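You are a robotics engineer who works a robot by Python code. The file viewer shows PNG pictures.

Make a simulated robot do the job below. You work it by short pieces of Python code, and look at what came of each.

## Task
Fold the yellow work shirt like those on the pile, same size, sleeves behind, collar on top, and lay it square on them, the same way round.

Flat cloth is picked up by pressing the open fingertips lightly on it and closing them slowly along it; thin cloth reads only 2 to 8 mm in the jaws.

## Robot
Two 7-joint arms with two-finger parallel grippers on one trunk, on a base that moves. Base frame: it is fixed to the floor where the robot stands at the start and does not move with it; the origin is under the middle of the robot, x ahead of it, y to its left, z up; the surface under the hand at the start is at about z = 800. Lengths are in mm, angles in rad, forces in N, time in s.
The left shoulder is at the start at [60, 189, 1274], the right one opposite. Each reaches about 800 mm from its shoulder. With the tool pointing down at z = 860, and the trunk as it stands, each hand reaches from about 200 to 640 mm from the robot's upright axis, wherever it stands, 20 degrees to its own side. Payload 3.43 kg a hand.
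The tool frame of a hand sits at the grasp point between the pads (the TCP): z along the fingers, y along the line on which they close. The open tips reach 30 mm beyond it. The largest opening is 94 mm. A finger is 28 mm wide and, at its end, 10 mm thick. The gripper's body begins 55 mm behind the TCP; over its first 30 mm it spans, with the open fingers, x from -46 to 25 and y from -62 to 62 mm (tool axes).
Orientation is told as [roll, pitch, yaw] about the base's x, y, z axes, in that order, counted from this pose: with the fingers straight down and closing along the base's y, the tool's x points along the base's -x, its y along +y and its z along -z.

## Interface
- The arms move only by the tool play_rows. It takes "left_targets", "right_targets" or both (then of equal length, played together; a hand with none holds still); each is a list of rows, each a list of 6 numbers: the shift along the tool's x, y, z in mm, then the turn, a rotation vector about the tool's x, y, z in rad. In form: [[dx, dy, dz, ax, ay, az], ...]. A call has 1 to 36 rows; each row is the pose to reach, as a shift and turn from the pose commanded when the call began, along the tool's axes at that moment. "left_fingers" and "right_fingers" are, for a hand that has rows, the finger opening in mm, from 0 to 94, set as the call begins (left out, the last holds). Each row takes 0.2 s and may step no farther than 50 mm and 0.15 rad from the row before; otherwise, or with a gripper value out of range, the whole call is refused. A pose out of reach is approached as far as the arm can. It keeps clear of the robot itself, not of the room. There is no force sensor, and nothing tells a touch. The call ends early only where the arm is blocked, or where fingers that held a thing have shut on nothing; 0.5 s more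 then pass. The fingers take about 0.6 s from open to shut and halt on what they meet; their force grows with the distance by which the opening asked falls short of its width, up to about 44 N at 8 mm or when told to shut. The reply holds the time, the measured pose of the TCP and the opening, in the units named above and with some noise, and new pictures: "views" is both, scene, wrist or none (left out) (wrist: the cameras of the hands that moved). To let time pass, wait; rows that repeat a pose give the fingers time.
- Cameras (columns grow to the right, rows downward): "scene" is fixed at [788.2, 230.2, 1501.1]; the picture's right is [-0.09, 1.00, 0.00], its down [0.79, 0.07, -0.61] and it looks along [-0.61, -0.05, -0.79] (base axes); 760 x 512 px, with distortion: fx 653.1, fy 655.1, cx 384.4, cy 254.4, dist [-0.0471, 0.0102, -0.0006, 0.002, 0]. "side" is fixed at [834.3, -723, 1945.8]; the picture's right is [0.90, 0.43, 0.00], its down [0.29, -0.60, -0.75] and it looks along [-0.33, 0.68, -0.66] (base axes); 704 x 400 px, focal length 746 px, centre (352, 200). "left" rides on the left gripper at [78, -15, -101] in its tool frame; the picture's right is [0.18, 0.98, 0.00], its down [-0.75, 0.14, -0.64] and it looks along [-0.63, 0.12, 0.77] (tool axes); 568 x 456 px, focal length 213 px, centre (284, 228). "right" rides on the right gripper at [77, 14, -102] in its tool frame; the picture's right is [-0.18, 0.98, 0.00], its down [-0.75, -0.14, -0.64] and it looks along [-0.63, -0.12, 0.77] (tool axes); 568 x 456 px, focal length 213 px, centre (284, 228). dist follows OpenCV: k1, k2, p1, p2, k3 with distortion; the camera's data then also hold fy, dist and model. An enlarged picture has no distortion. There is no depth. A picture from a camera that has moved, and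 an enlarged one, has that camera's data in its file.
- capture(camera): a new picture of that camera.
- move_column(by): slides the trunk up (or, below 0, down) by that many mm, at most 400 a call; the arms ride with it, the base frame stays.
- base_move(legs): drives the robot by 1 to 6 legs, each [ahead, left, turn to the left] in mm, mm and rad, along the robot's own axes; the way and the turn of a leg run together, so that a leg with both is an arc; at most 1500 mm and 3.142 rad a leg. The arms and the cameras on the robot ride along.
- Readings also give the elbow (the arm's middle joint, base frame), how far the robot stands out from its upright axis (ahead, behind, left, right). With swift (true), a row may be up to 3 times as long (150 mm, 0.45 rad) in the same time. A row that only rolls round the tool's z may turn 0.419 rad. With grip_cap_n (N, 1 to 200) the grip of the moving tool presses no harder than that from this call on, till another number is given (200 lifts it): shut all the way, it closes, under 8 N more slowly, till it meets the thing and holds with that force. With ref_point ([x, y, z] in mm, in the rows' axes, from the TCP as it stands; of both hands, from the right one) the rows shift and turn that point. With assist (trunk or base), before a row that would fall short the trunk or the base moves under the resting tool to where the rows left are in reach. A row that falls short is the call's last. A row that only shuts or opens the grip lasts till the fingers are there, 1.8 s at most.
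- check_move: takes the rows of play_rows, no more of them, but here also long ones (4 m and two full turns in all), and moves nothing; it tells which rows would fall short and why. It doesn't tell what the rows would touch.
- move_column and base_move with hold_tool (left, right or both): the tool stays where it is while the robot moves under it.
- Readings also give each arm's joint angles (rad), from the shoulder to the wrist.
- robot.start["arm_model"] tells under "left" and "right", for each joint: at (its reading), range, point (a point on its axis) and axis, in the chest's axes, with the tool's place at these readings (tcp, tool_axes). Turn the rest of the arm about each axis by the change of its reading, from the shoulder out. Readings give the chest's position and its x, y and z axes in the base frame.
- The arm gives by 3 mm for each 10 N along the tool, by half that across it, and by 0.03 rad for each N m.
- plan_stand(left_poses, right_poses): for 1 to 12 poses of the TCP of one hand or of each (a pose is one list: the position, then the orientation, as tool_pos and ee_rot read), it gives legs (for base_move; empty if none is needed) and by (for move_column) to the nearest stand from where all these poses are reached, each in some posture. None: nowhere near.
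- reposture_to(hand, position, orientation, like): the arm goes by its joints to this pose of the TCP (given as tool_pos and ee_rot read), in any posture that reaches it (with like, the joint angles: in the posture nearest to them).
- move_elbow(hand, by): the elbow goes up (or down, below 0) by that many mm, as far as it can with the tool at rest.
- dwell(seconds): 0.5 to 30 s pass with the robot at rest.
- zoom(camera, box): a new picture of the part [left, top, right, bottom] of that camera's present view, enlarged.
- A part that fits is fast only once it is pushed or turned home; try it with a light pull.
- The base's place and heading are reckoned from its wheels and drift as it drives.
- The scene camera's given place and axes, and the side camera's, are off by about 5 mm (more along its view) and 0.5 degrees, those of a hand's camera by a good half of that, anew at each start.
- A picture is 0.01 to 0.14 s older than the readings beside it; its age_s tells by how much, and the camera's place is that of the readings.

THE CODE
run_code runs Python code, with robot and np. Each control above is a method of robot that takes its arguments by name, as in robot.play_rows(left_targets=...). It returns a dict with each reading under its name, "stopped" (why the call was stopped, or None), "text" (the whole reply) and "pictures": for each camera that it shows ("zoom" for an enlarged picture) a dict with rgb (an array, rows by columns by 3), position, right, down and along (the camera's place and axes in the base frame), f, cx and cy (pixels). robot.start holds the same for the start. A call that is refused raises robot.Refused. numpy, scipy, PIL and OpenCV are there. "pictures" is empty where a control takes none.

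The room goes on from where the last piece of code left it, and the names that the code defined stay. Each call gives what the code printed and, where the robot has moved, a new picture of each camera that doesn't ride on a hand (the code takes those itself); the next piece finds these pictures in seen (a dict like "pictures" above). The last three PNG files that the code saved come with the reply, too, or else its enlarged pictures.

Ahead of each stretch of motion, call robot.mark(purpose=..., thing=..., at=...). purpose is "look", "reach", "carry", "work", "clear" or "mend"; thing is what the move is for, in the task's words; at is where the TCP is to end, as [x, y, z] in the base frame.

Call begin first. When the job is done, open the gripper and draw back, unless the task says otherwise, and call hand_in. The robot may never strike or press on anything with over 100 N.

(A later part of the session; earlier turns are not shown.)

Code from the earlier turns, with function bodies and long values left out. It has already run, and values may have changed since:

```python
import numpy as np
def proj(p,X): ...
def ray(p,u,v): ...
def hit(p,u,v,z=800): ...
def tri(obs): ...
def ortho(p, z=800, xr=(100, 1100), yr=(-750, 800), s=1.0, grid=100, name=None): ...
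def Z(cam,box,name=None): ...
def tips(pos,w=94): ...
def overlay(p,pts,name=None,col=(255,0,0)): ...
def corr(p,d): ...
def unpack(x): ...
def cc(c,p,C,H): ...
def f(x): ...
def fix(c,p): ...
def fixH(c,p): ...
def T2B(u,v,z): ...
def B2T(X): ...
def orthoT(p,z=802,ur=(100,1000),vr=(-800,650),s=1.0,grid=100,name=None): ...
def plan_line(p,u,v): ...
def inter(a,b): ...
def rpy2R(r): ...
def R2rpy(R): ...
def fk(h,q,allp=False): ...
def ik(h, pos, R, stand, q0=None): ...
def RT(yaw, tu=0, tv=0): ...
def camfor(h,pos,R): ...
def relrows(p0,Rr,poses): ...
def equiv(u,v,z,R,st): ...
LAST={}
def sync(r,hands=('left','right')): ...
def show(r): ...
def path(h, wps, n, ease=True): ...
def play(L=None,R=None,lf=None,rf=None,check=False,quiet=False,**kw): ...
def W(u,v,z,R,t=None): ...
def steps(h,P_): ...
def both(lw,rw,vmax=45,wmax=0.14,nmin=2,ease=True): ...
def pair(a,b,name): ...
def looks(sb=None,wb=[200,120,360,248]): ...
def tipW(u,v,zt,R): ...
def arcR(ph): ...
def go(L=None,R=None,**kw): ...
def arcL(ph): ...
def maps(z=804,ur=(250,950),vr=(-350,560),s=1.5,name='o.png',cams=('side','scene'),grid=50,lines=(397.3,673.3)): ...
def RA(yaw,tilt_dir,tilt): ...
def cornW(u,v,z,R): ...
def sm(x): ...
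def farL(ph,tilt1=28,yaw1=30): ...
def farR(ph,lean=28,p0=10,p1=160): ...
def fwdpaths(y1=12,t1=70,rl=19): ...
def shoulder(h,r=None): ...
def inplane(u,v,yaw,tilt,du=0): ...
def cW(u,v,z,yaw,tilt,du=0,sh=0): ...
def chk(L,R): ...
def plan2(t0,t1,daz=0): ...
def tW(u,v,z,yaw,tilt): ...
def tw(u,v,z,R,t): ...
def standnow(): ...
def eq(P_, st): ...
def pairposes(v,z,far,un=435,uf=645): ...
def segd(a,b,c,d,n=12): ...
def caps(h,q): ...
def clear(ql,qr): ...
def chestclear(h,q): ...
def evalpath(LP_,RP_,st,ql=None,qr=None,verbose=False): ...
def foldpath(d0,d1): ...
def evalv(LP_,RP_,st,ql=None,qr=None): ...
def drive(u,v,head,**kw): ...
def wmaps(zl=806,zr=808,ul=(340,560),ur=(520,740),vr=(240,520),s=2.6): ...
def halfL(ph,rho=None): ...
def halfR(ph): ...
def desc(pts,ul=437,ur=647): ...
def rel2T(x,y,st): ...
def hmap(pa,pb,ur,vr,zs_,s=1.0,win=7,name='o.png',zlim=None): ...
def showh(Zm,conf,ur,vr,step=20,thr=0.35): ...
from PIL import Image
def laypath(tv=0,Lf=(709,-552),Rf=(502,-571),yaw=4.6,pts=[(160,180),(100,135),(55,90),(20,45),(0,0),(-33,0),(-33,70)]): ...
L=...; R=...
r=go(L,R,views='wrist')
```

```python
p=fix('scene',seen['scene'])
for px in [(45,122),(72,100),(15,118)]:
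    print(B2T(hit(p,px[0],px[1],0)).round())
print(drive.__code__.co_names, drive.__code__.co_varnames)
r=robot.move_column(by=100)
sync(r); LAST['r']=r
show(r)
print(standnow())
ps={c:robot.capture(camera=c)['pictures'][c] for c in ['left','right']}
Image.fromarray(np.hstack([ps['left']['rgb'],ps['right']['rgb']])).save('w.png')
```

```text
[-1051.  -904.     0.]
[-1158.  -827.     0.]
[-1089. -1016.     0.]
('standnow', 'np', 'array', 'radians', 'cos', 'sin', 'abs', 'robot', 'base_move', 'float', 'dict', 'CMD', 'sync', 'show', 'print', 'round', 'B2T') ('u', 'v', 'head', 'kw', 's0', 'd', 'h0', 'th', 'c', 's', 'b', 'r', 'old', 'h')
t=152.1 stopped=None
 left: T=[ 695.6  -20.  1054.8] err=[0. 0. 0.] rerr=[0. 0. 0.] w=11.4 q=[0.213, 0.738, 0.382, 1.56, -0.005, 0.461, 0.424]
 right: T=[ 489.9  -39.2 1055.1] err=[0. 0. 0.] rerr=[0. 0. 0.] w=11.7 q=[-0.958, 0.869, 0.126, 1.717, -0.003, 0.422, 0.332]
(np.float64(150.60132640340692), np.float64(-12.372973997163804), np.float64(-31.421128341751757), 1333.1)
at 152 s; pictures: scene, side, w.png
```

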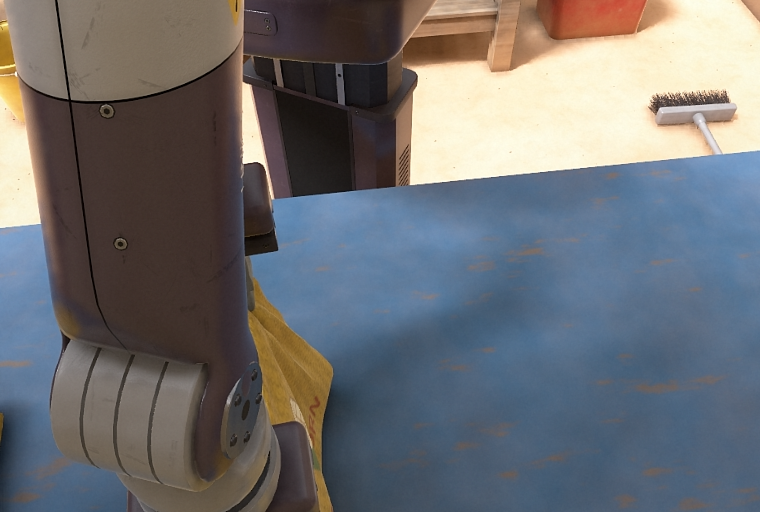

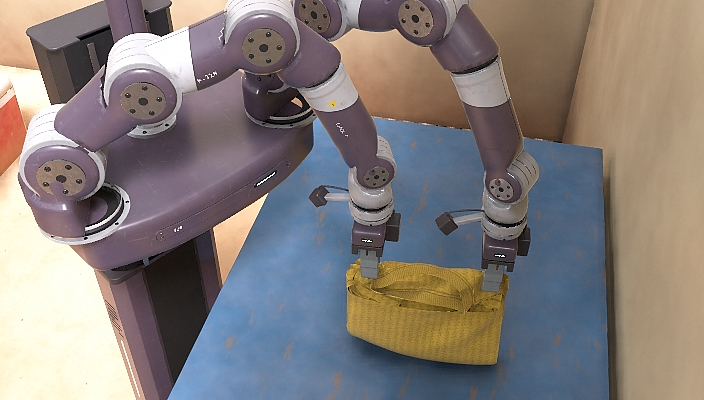

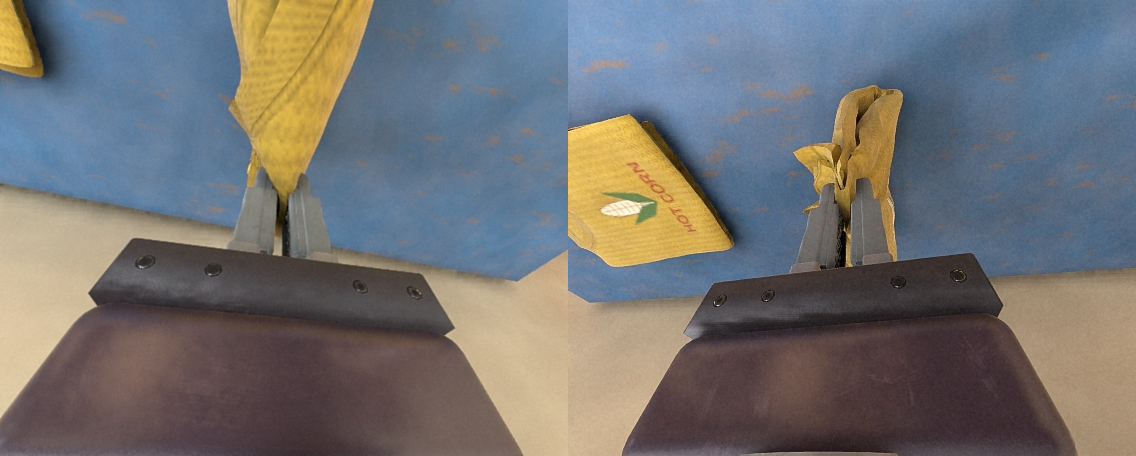

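```python
p_top={c:fix(c,ps[c]) for c in ps}
orthoT(p_top['right'],z=828,ur=(400,800),vr=(-720,-280),s=1.6,grid=50).save('pile0.png')
r=drive(150,-383,-31.42)
print(standnow())
ps={c:robot.capture(camera=c)['pictures'][c] for c in ['left','right']}
Image.fromarray(np.hstack([ps['left']['rgb'],ps['right']['rgb']])).save('w.png')
p_top2={c:fix(c,ps[c]) for c in ps}
a=orthoT(p_top2['right'],z=828,ur=(400,800),vr=(-720,-280),s=1.6,grid=50)
b=orthoT(p_top2['left'],z=828,ur=(400,800),vr=(-720,-280),s=1.6,grid=50)
Image.fromarray(np.hstack([np.asarray(a),np.asarray(b)])).save('pile1.png')
```

```text
t=155.8 stopped=None
 left: T=[ 688.3 -390.2 1055. ] err=[0. 0. 0.] rerr=[0. 0. 0.] w=11.4 q=[0.213, 0.738, 0.382, 1.56, -0.005, 0.463, 0.424]
 right: T=[ 482.3 -410.1 1055.9] err=[0. 0. 0.] rerr=[0. 0. 0.] w=11.7 q=[-0.958, 0.869, 0.126, 1.717, -0.003, 0.424, 0.333]
stand [ 144.6 -385.   -31.1 1332.7] stopped None
(np.float64(144.59654479682393), np.float64(-385.00271327981585), np.float64(-31.134649444186344), 1332.7)
at 156 s; pictures: scene, side, pile0.png, w.png, pile1.png
```

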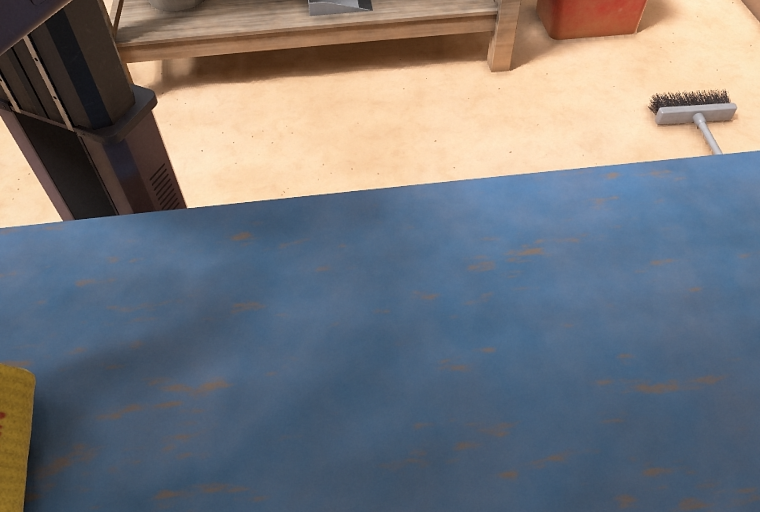

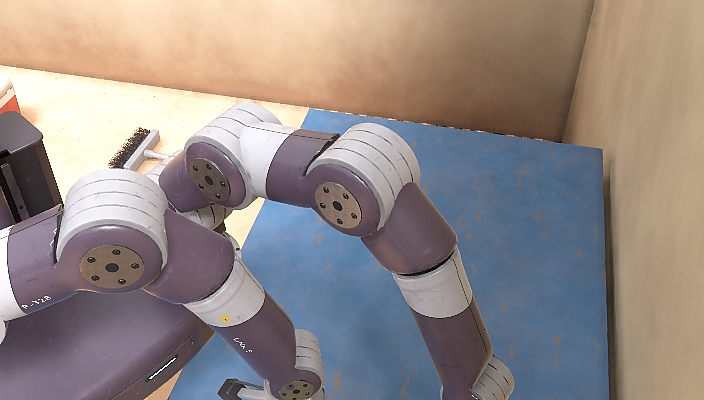

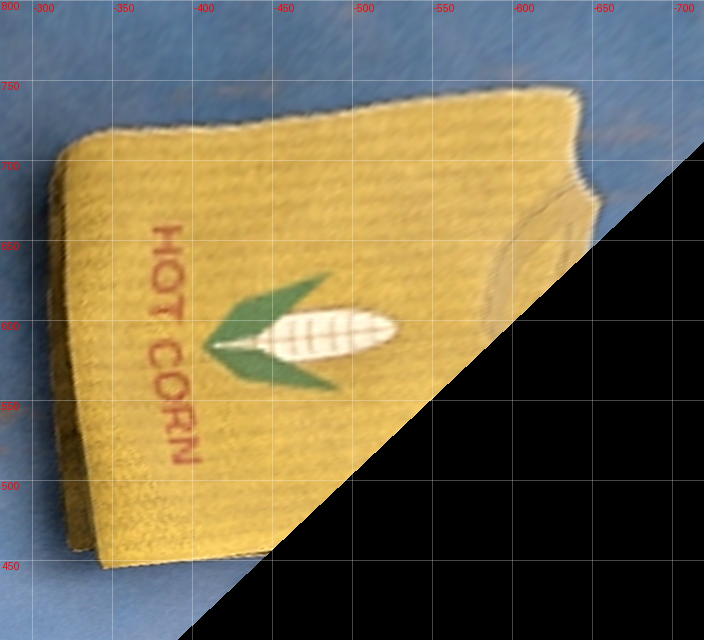

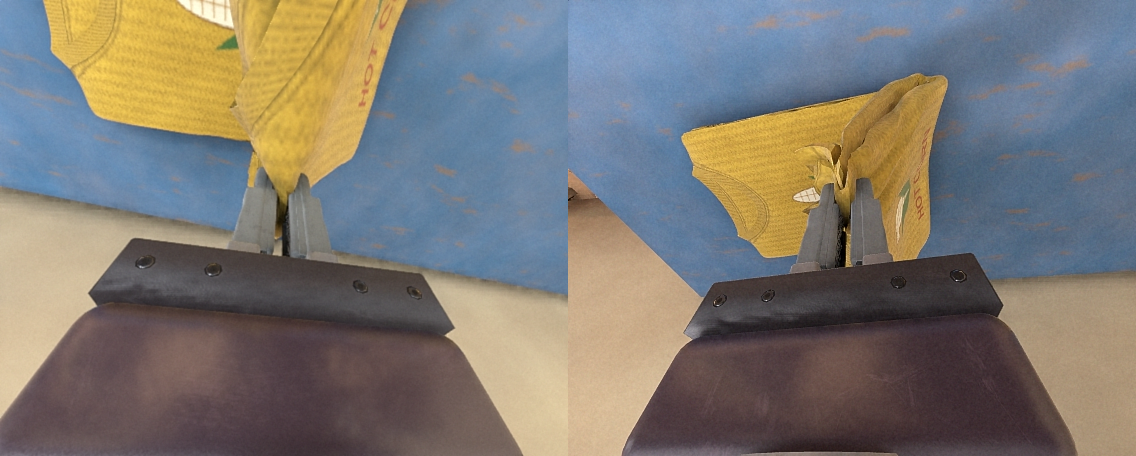

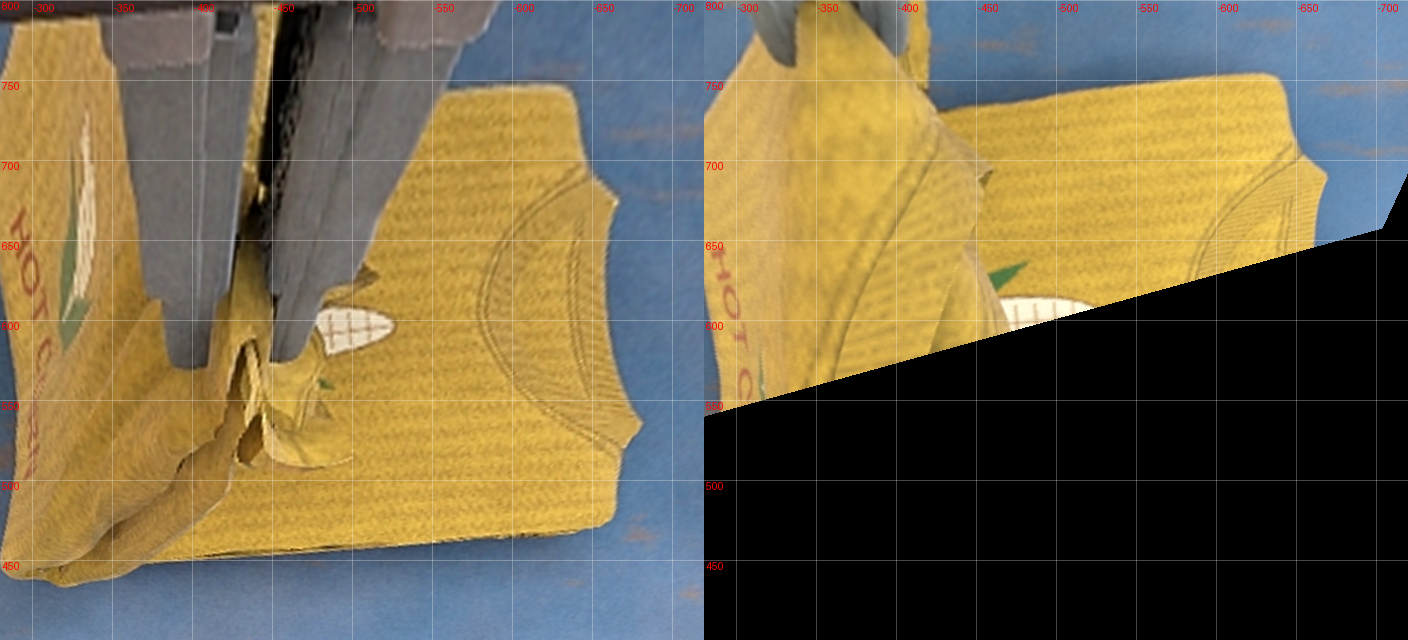

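```python
psn=fix('scene',seen['scene'])
try:
    X=tri([(psn,35,375),(p_top2['right'],378,80)])
    print(X)
except Exception as e: print(e)
for z in (805,815,825,835,845):
    print(z,B2T(hit(psn,35,377,z)).round(),B2T(hit(psn,25,510,z)).round(),B2T(hit(p_top2['right'],379,80,z)).round(),B2T(hit(p_top2['left'],352,157,z)).round())
za=Z('right',[250,40,410,168],'za.png'); zb=Z('scene',[0,330,200,512],'zb.png')
```

```text
(array([ 495.18207203, -187.07155448,  853.32896538]), [array([ 0.5, -0.5]), array([-0.5,  0.6])])
805 [ 417. -318.  805.] [ 573. -301.  805.] [ 447. -273.  805.] [ 718. -259.  805.]
815 [ 422. -313.  815.] [ 576. -296.  815.] [ 446. -277.  815.] [ 715. -263.  815.]
825 [ 428. -307.  825.] [ 580. -290.  825.] [ 445. -280.  825.] [ 712. -267.  825.]
835 [ 434. -302.  835.] [ 583. -285.  835.] [ 443. -284.  835.] [ 710. -271.  835.]
845 [ 440. -297.  845.] [ 587. -280.  845.] [ 442. -287.  845.] [ 707. -275.  845.]
at 156 s; pictures: za.png, zb.png
```

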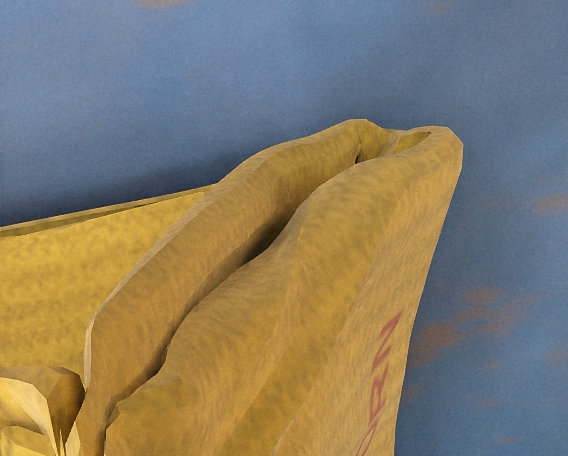

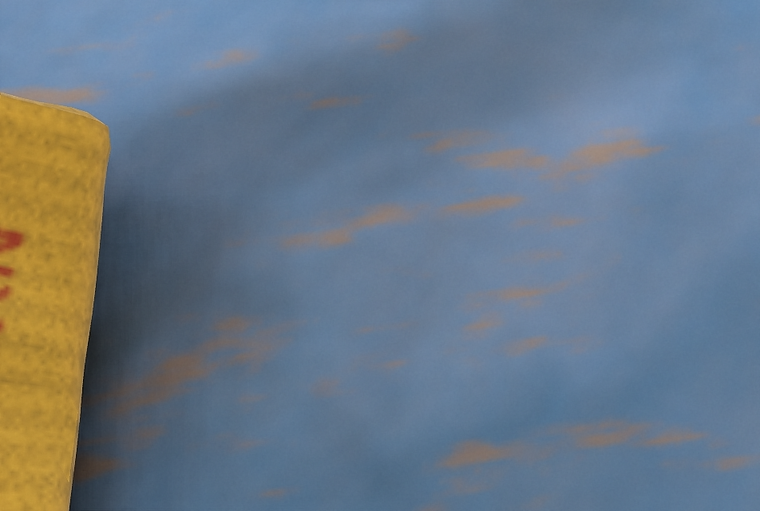

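```python
Lf=np.array([711,-553.]); Rf=np.array([503.5,-570.]); a_=np.radians(4.7); back=np.array([-np.sin(a_),np.cos(a_)])
def lp(b,h,yaw=4.7): return tipW(*(Lf+back*b),840+h,RT(yaw))
def rp(b,h,yaw=4.7): return tipW(*(Rf+back*b),840+h,RT(yaw))
pts=[(118,172),(78,137),(43,92),(20,50),(12,30)]
evalv([lp(*p) for p in pts],[rp(*p) for p in pts],standnow())
L,R=both([lp(*p) for p in pts],[rp(*p) for p in pts],vmax=20)
print(len(L))
r=go(L,R,views='wrist')
if r:
    Image.fromarray(np.hstack([r['pictures']['left']['rgb'],r['pictures']['right']['rgb']])).save('w.png')
    p_low={c:fix(c,r['pictures'][c]) for c in ['left','right']}
    a=orthoT(p_low['right'],z=828,ur=(400,800),vr=(-720,-280),s=1.6,grid=50)
    b=orthoT(p_low['left'],z=828,ur=(400,800),vr=(-720,-280),s=1.6,grid=50)
    Image.fromarray(np.hstack([np.asarray(a),np.asarray(b)])).save('pile1.png')
```

```text
[ 701 -435 1042] err 0 0 clr 45 (5, 4) chest 267 80 [0.1 0.9 0.3 1.4 0.  0.5 0.5] [-0.8  0.9  0.1  1.7 -0.   0.4  0.2]
[ 705 -475 1007] err 0 0 clr 45 (5, 4) chest 254 105 [0.1 1.  0.3 1.3 0.  0.6 0.6] [-0.8  1.   0.2  1.7 -0.   0.3  0.1]
[ 707 -510  962] err 0 0 clr 45 (5, 4) chest 232 139 [-0.   1.2  0.2  1.1  0.   0.6  0.6] [-0.7  1.1  0.2  1.6 -0.   0.3  0. ]
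[ 709 -533  920] err 0 0 clr 45 (5, 4) chest 212 154 [-0.   1.4  0.2  0.9  0.   0.6  0.7] [-0.6  1.2  0.2  1.5 -0.   0.2 -0. ]
[ 710 -541  900] err 0 0 clr 45 (5, 4) chest 202 154 [-0.1  1.5  0.1  0.8  0.   0.7  0.7] [-0.6  1.3  0.2  1.5 -0.   0.2 -0. ]
15
t=159.6 stopped=None
 left: T=[ 710.4 -540.5  900.5] err=[0.4 0.5 0.5] rerr=[-0.003 -0.001  0.004] w=11.4 q=[-0.054, 1.464, 0.183, 0.853, 0.003, 0.635, 0.682]
 right: T=[ 502.8 -557.8  899.7] err=[ 0.3  0.3 -0.3] rerr=[-0.003  0.001 -0.001] w=11.7 q=[-0.597, 1.26, 0.213, 1.452, -0.014, 0.215, -0.014]
at 160 s; pictures: scene, side, w.png, pile1.png
```

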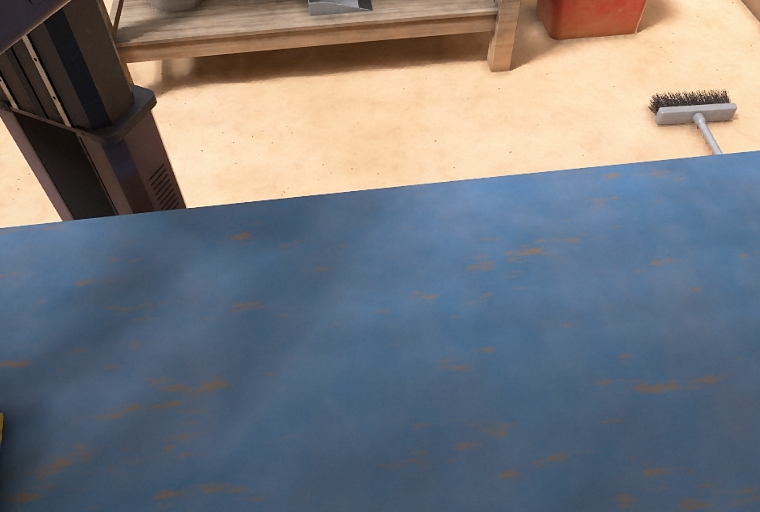

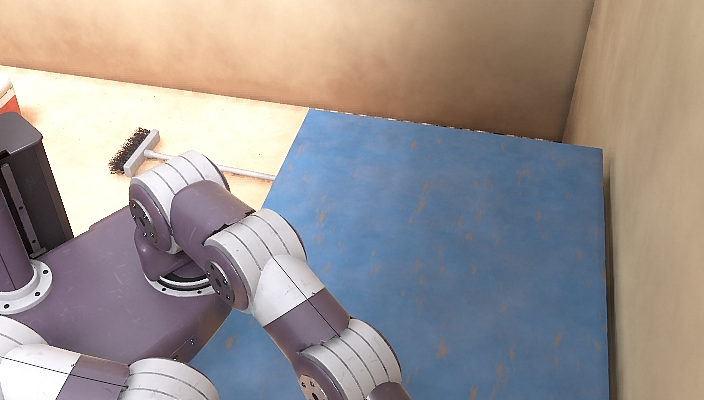

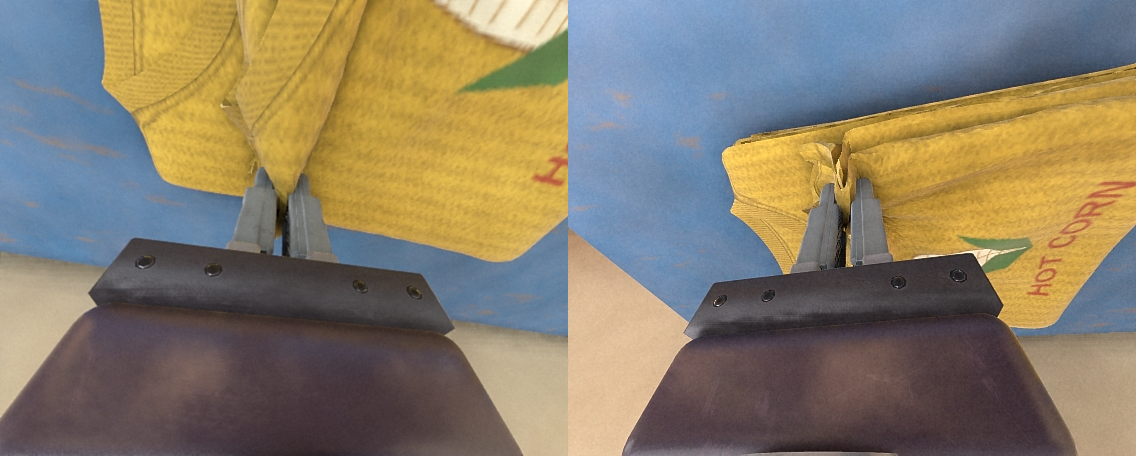

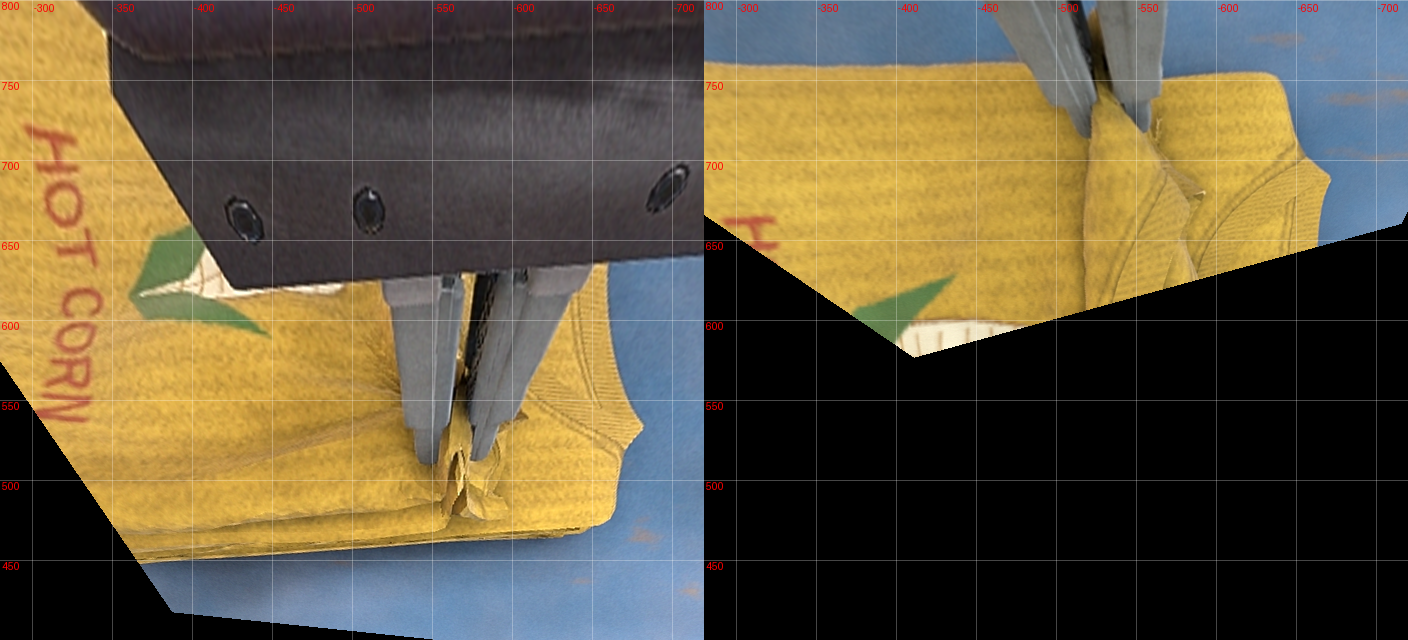

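```python
a=orthoT(p_low['right'],z=858,ur=(400,800),vr=(-720,-280),s=1.6,grid=50)
b=orthoT(p_low['left'],z=858,ur=(400,800),vr=(-720,-280),s=1.6,grid=50)
Image.fromarray(np.hstack([np.asarray(a),np.asarray(b)])).save('pile1.png')
for c in p_low: print(c,B2T(np.array(p_low[c]['position'])).round())
za=Z('right',[408,20,568,148],'za.png'); zb=Z('left',[408,130,568,290],'zb.png')
```

```text
left [ 639. -557. 1000.]
right [ 423. -548. 1002.]
at 160 s; pictures: pile1.png, za.png, zb.png
```

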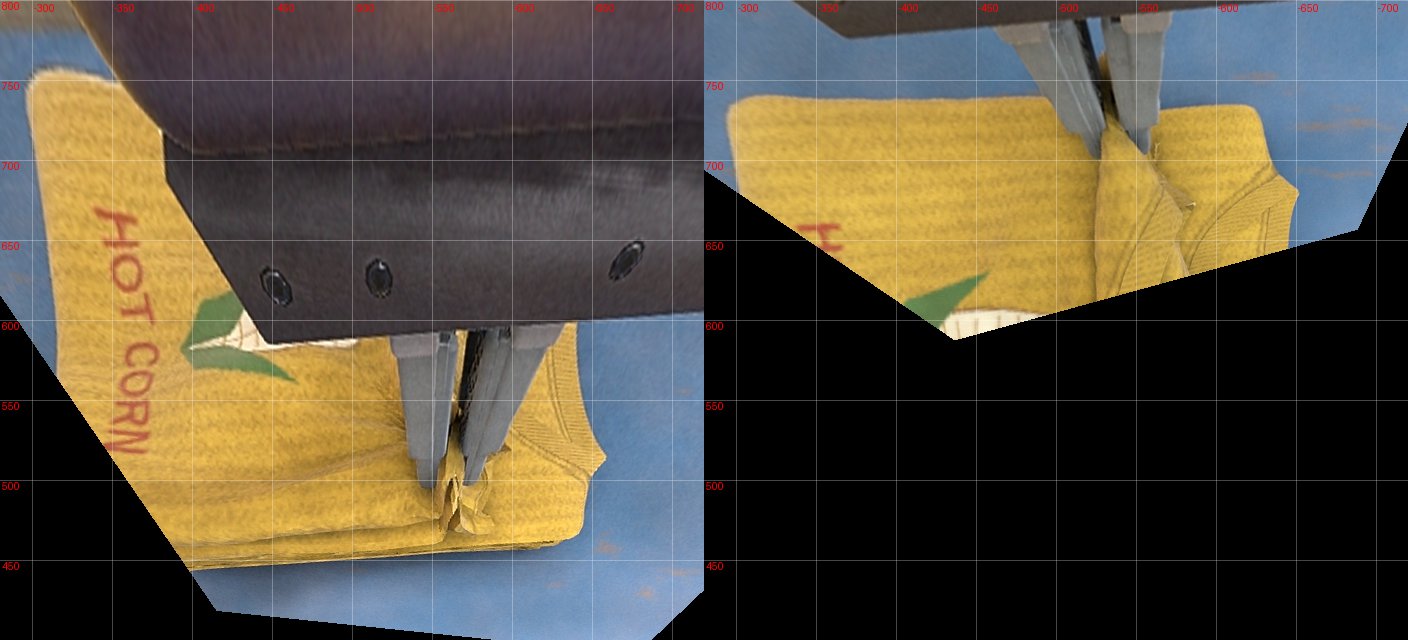

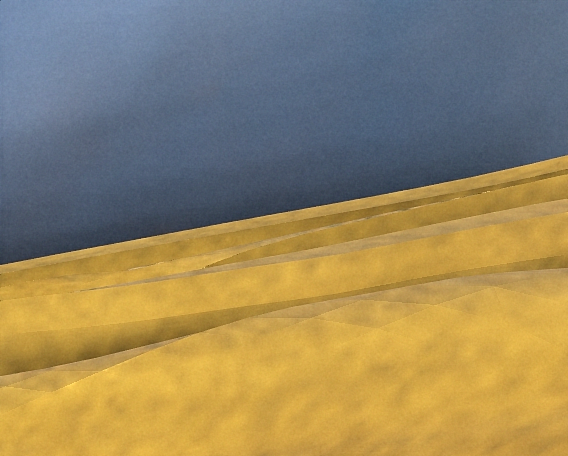

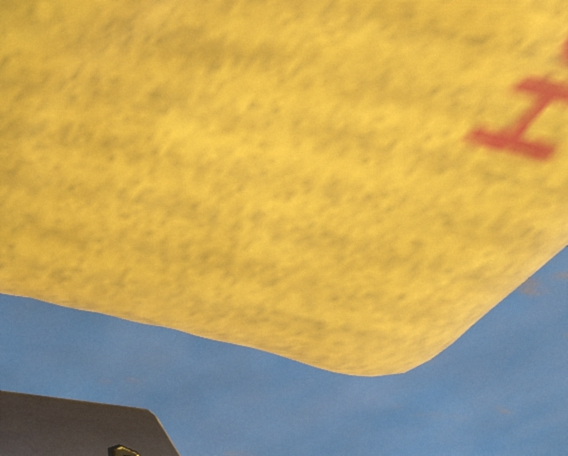

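```python
pts=[(4,16),(1,4),(1,-8)]
L,R=both([lp(*p) for p in pts],[rp(*p) for p in pts],vmax=12)
print(len(L))
r=go(L,R,views='wrist')
if r:
    Image.fromarray(np.hstack([r['pictures']['left']['rgb'],r['pictures']['right']['rgb']])).save('w.png')
    za=Z('left',[150,80,350,240],'za.png'); zb=Z('right',[140,90,340,250],'zb.png')
```

```text
4
STOPPED time: 161.5
left_tool_pos: [818.1, -382.2, 884.4]
left_ee_rot: [0.003, 0.005, 0.311]
left_grip_width: 11.4
left_joint angles: [-0.072, 1.627, 0.093, 0.684, 0.002, 0.747, 0.703]
left_elbow: [628.1, -303.0, 1266.1]
right_tool_pos: [621.9, -440.8, 882.5]
right_ee_rot: [0.005, -0.009, 0.309]
right_grip_width: 11.7
right_joint angles: [-0.565, 1.326, 0.204, 1.375, 0.031, 0.227, -0.096]
right_elbow: [527.0, -466.2, 1342.0]
left joints allow a turn about the tool's z of: [3.665, -2.269]
right joints allow a turn about the tool's z of: [2.967, -2.967]
trunk travel left (down, up): [-906.0, 84.0]
robot x, y, heading: [226.3, -343.3, -0.32]
stands out: [620.0, 260.0, 260.0, 280.0]
chest position: [224.0, -343.1, 1331.9]
chest axes: [[0.9485, -0.3167, 0.0009], [0.3167, 0.9485, -0.0002], [-0.0008, 0.0005, 1.0]]
stopped in row 4 (right hand): the arm was blocked; the commanded pose is now the measured one
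t=161.5 stopped=stopped in row 4 (right hand): the arm was blocked; the commanded pose is now the measured one
 left: T=[ 713.1 -554.   884.4] err=[ 2.2 -1.9 22.4] rerr=[0.001 0.006 0.006] w=11.4 q=[-0.072, 1.627, 0.093, 0.684, 0.002, 0.747, 0.703]
 right: T=[ 508.8 -567.6  882.5] err=[ 5.4  1.4 20.5] rerr=[ 0.007 -0.007  0.004] w=11.7 q=[-0.565, 1.326, 0.204, 1.375, 0.031, 0.227, -0.096]
at 162 s; pictures: scene, side, w.png, za.png, zb.png
```

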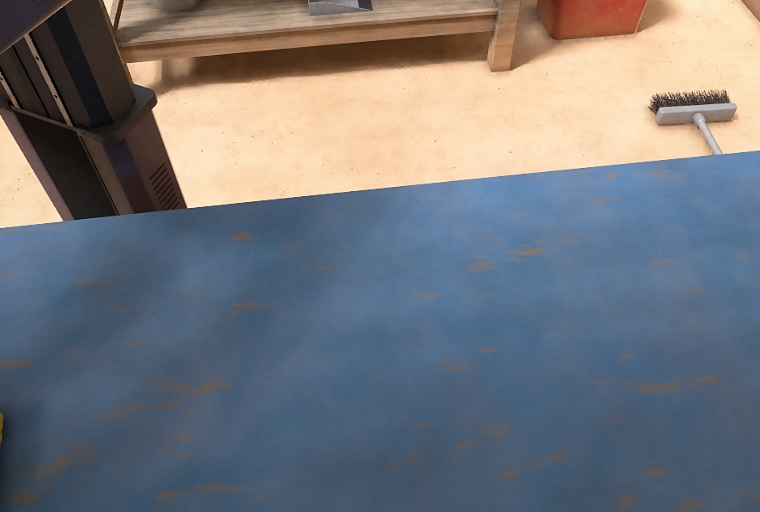

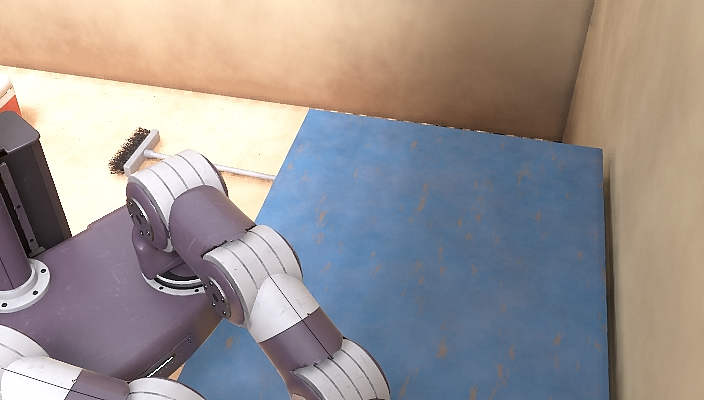

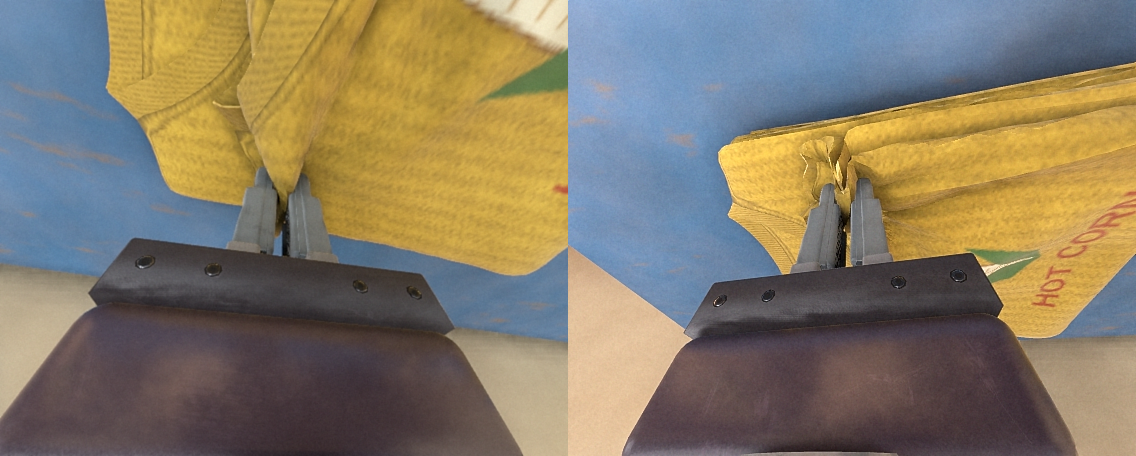

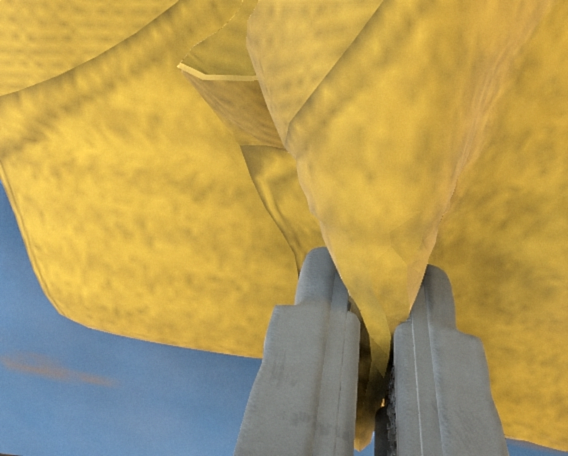

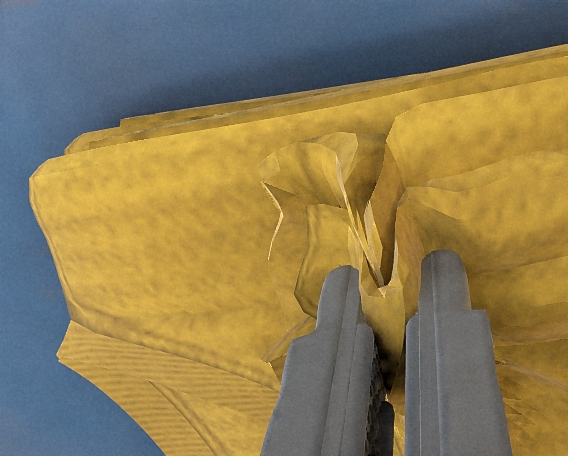

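```python
sync(r)
L,R=both([lp(1,6)],[rp(1,4)],vmax=5)
print(len(L))
r=go(L,R,views='wrist')
if r:
    Image.fromarray(np.hstack([r['pictures']['left']['rgb'],r['pictures']['right']['rgb']])).save('w.png')
    za=Z('left',[150,80,350,240],'za.png'); zb=Z('right',[140,90,340,250],'zb.png')
```

```text
3
t=162.4 stopped=None
 left: T=[ 712.1 -553.1  883.2] err=[ 1.1 -1.1  7.2] rerr=[-0.001 -0.006  0.006] w=11.4 q=[-0.072, 1.637, 0.093, 0.675, 0.0, 0.733, 0.705]
 right: T=[ 507.  -567.8  881.2] err=[3.6 1.2 7.2] rerr=[ 0.012 -0.024  0.006] w=11.7 q=[-0.562, 1.332, 0.211, 1.375, 0.033, 0.201, -0.103]
at 162 s; pictures: scene, side, w.png, za.png, zb.png
```

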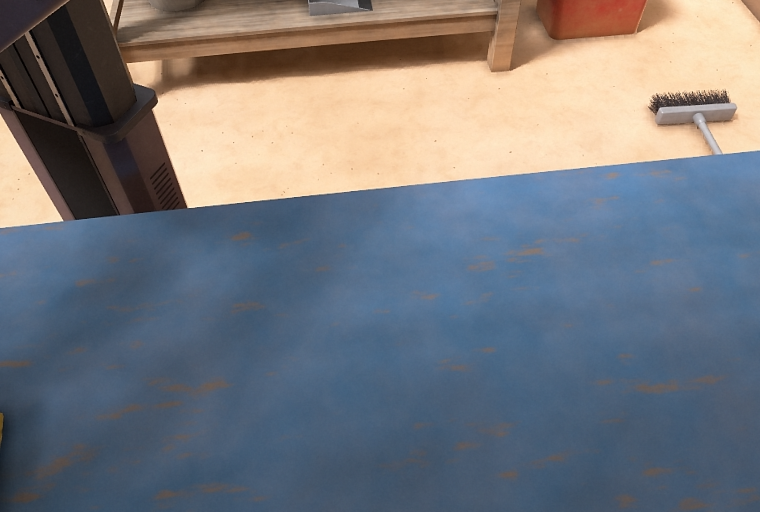

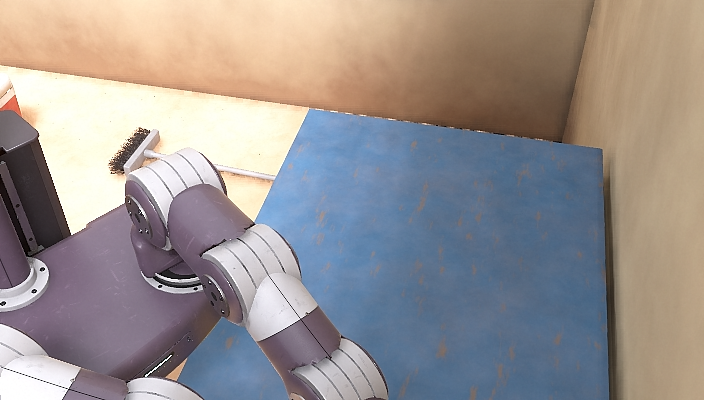

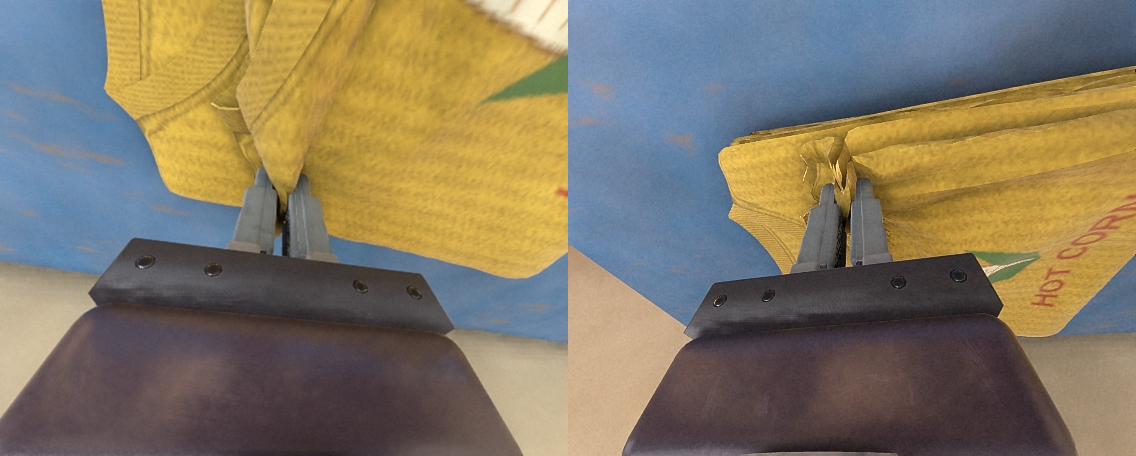

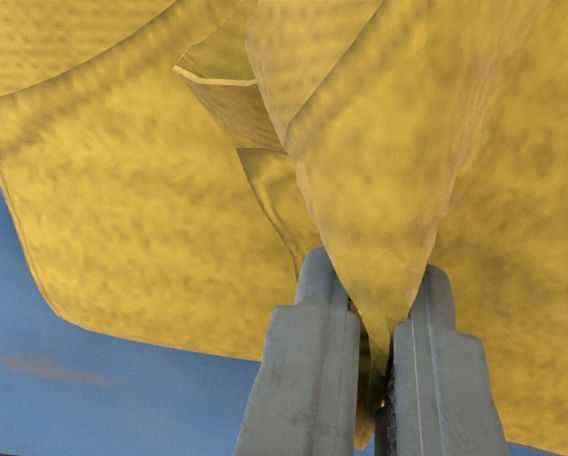

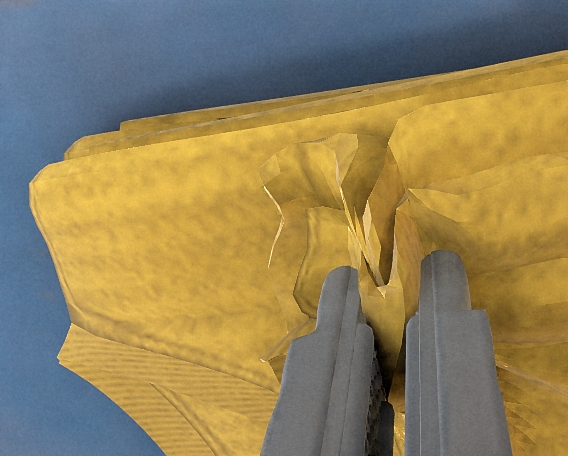

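```python
p_now={c:fix(c,r['pictures'][c]) for c in ['left','right']}
rows=[]
for z in (828,840):
    ims=[np.asarray(orthoT(p,z=z,ur=(430,620),vr=(-710,-590),s=2.2,grid=20)) for p in (p_top2['right'],p_low['right'],p_now['right'])]
    ims+=[np.asarray(orthoT(p,z=z,ur=(590,780),vr=(-710,-590),s=2.2,grid=20)) for p in (p_top2['left'],p_low['left'],p_now['left'])]
    rows.append(np.hstack(ims))
Image.fromarray(np.vstack(rows)).save('cmp.png')
for p in (p_top['right'],p_top2['right'],p_low['right'],p_now['right'],p_top2['left'],p_low['left'],p_now['left']): print(B2T(np.array(p['position'])).round())
```

```text
[ 409.  -29. 1158.]
[ 402. -400. 1158.]
[ 423. -548. 1002.]
[ 424. -559.  981.]
[ 617. -406. 1155.]
[ 639. -557. 1000.]
[ 640. -570.  983.]
at 162 s; pictures: cmp.png
```

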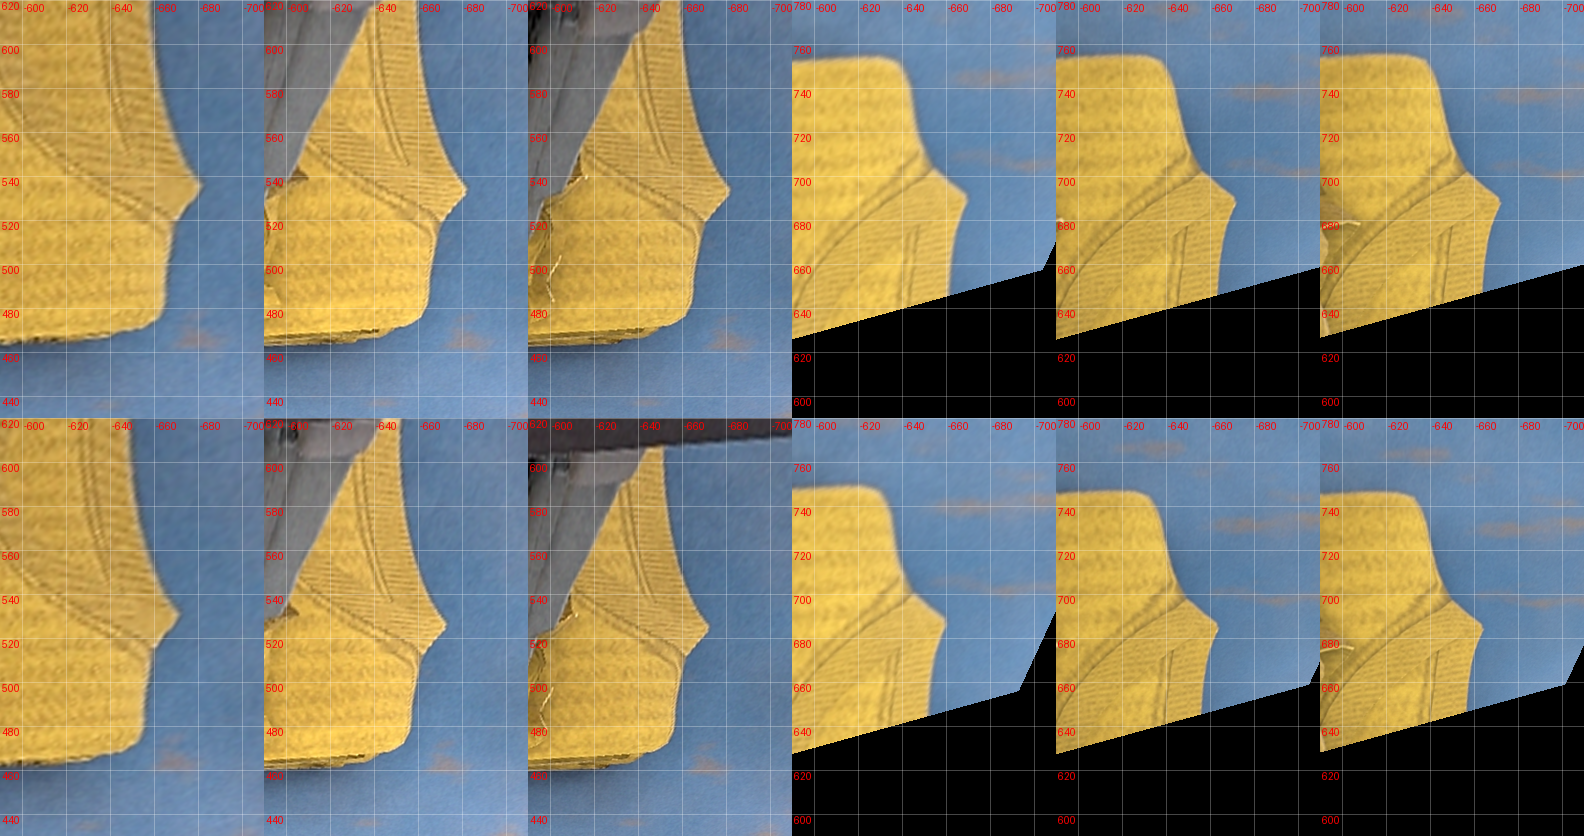

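```python
robot.mark(purpose='work',thing='yellow work shirt, spread the pinched shoulders flat on the pile',at=[float(x) for x in rp(-33,9)[0]])
L,R=both([lp(0,11.5)],[rp(0,9.8)],vmax=8,nmin=1)
r=go(L,R)
L,R=both([lp(-15,10)],[rp(-15,9)],vmax=8,ease=False)
print(len(L))
r=go(L,R,lf=42,rf=42,views='wrist')
if r:
    if r['stopped']: sync(r)
    Image.fromarray(np.hstack([r['pictures']['left']['rgb'],r['pictures']['right']['rgb']])).save('w.png')
    za=Z('left',[150,80,350,240],'za.png'); zb=Z('right',[140,90,340,250],'zb.png')
```

```text
t=163.0 stopped=None
 left: T=[ 712.4 -553.2  884. ] err=[ 1.4 -0.2  2.5] rerr=[-0.001 -0.003  0.005] w=11.4 q=[-0.075, 1.62, 0.101, 0.693, -0.002, 0.728, 0.709]
 right: T=[ 506.9 -568.6  882.3] err=[3.4 1.4 2.5] rerr=[ 0.011 -0.017  0.004] w=11.7 q=[-0.56, 1.321, 0.215, 1.384, 0.04, 0.202, -0.112]
2
t=164.0 stopped=None
 left: T=[ 713.7 -565.3  879.6] err=[ 1.5  2.7 -0.4] rerr=[ 0.009 -0.005  0.002] w=40.5 q=[-0.098, 1.703, 0.044, 0.602, -0.016, 0.792, 0.737]
 right: T=[ 506.6 -583.1  878.8] err=[ 1.9  1.8 -0.2] rerr=[ 0.01  -0.009 -0.   ] w=42.5 q=[-0.522, 1.333, 0.213, 1.372, 0.049, 0.211, -0.154]
at 164 s; pictures: scene, side, w.png, za.png, zb.png
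```

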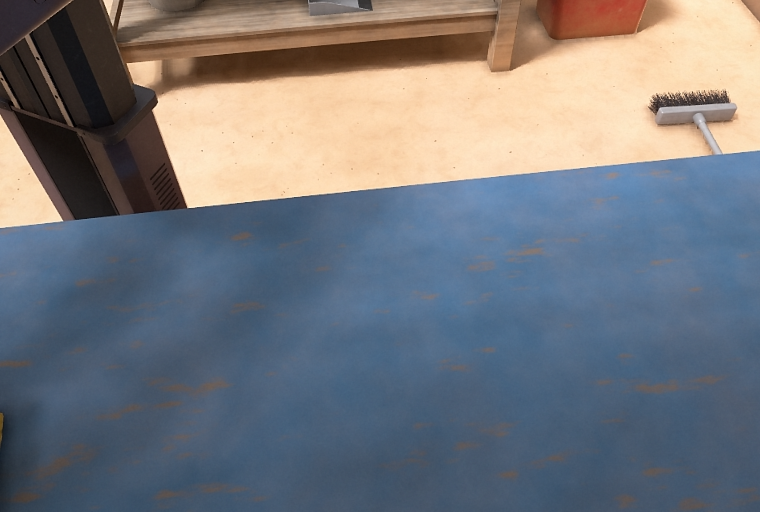

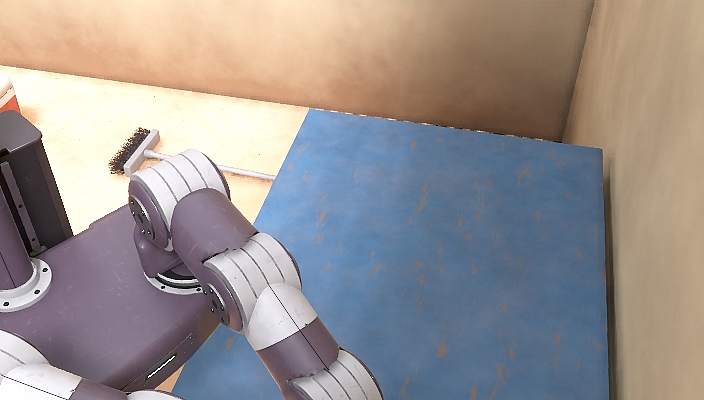

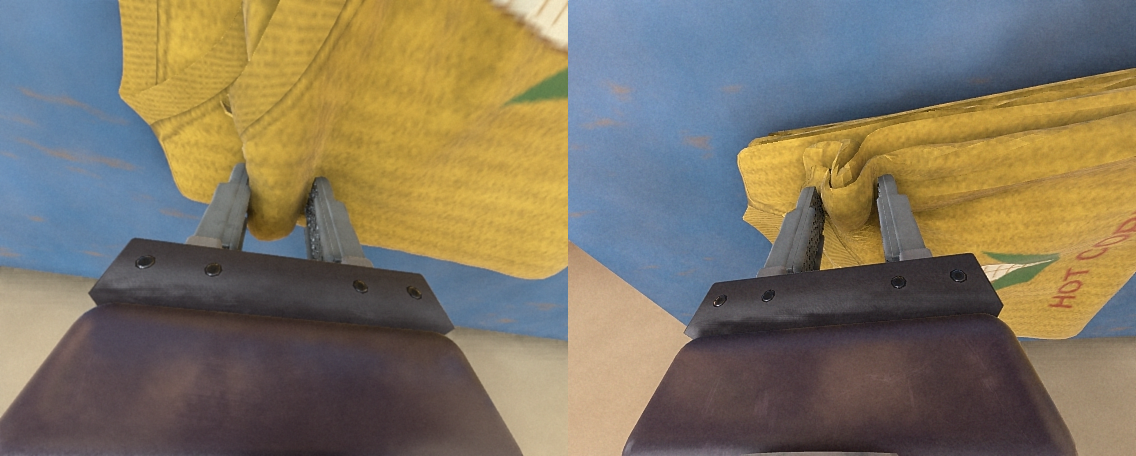

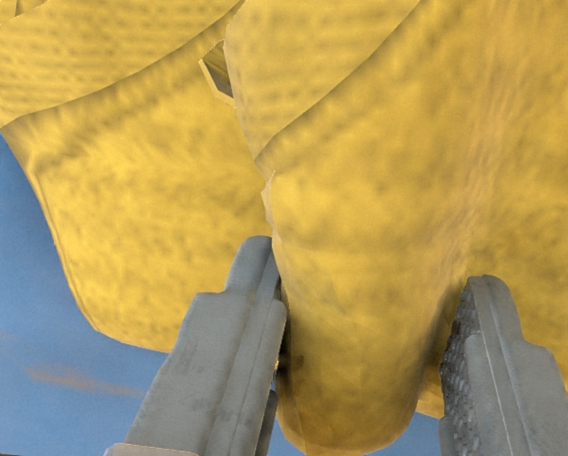

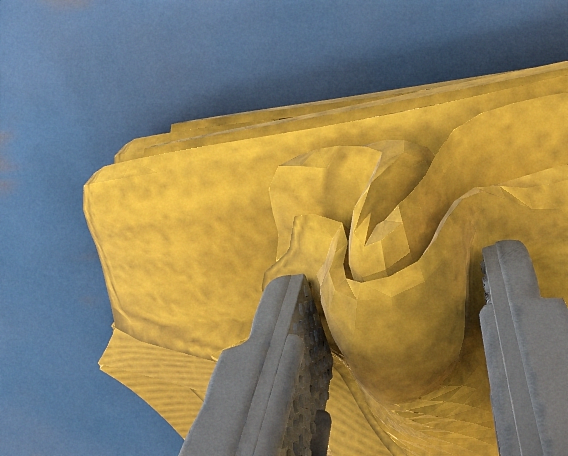

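```python
p_now={c:fix(c,r['pictures'][c]) for c in ['left','right']}
a=orthoT(p_now['right'],z=845,ur=(440,620),vr=(-690,-500),s=3.5,grid=20)
b=orthoT(p_now['left'],z=845,ur=(590,770),vr=(-690,-500),s=3.5,grid=20)
Image.fromarray(np.hstack([np.asarray(a),np.asarray(b)])).save('cmp.png')
za=Z('left',[150,0,370,176],'za.png'); zb=Z('right',[215,125,325,213],'zb.png')
```

```text
at 164 s; pictures: cmp.png, za.png, zb.png
```

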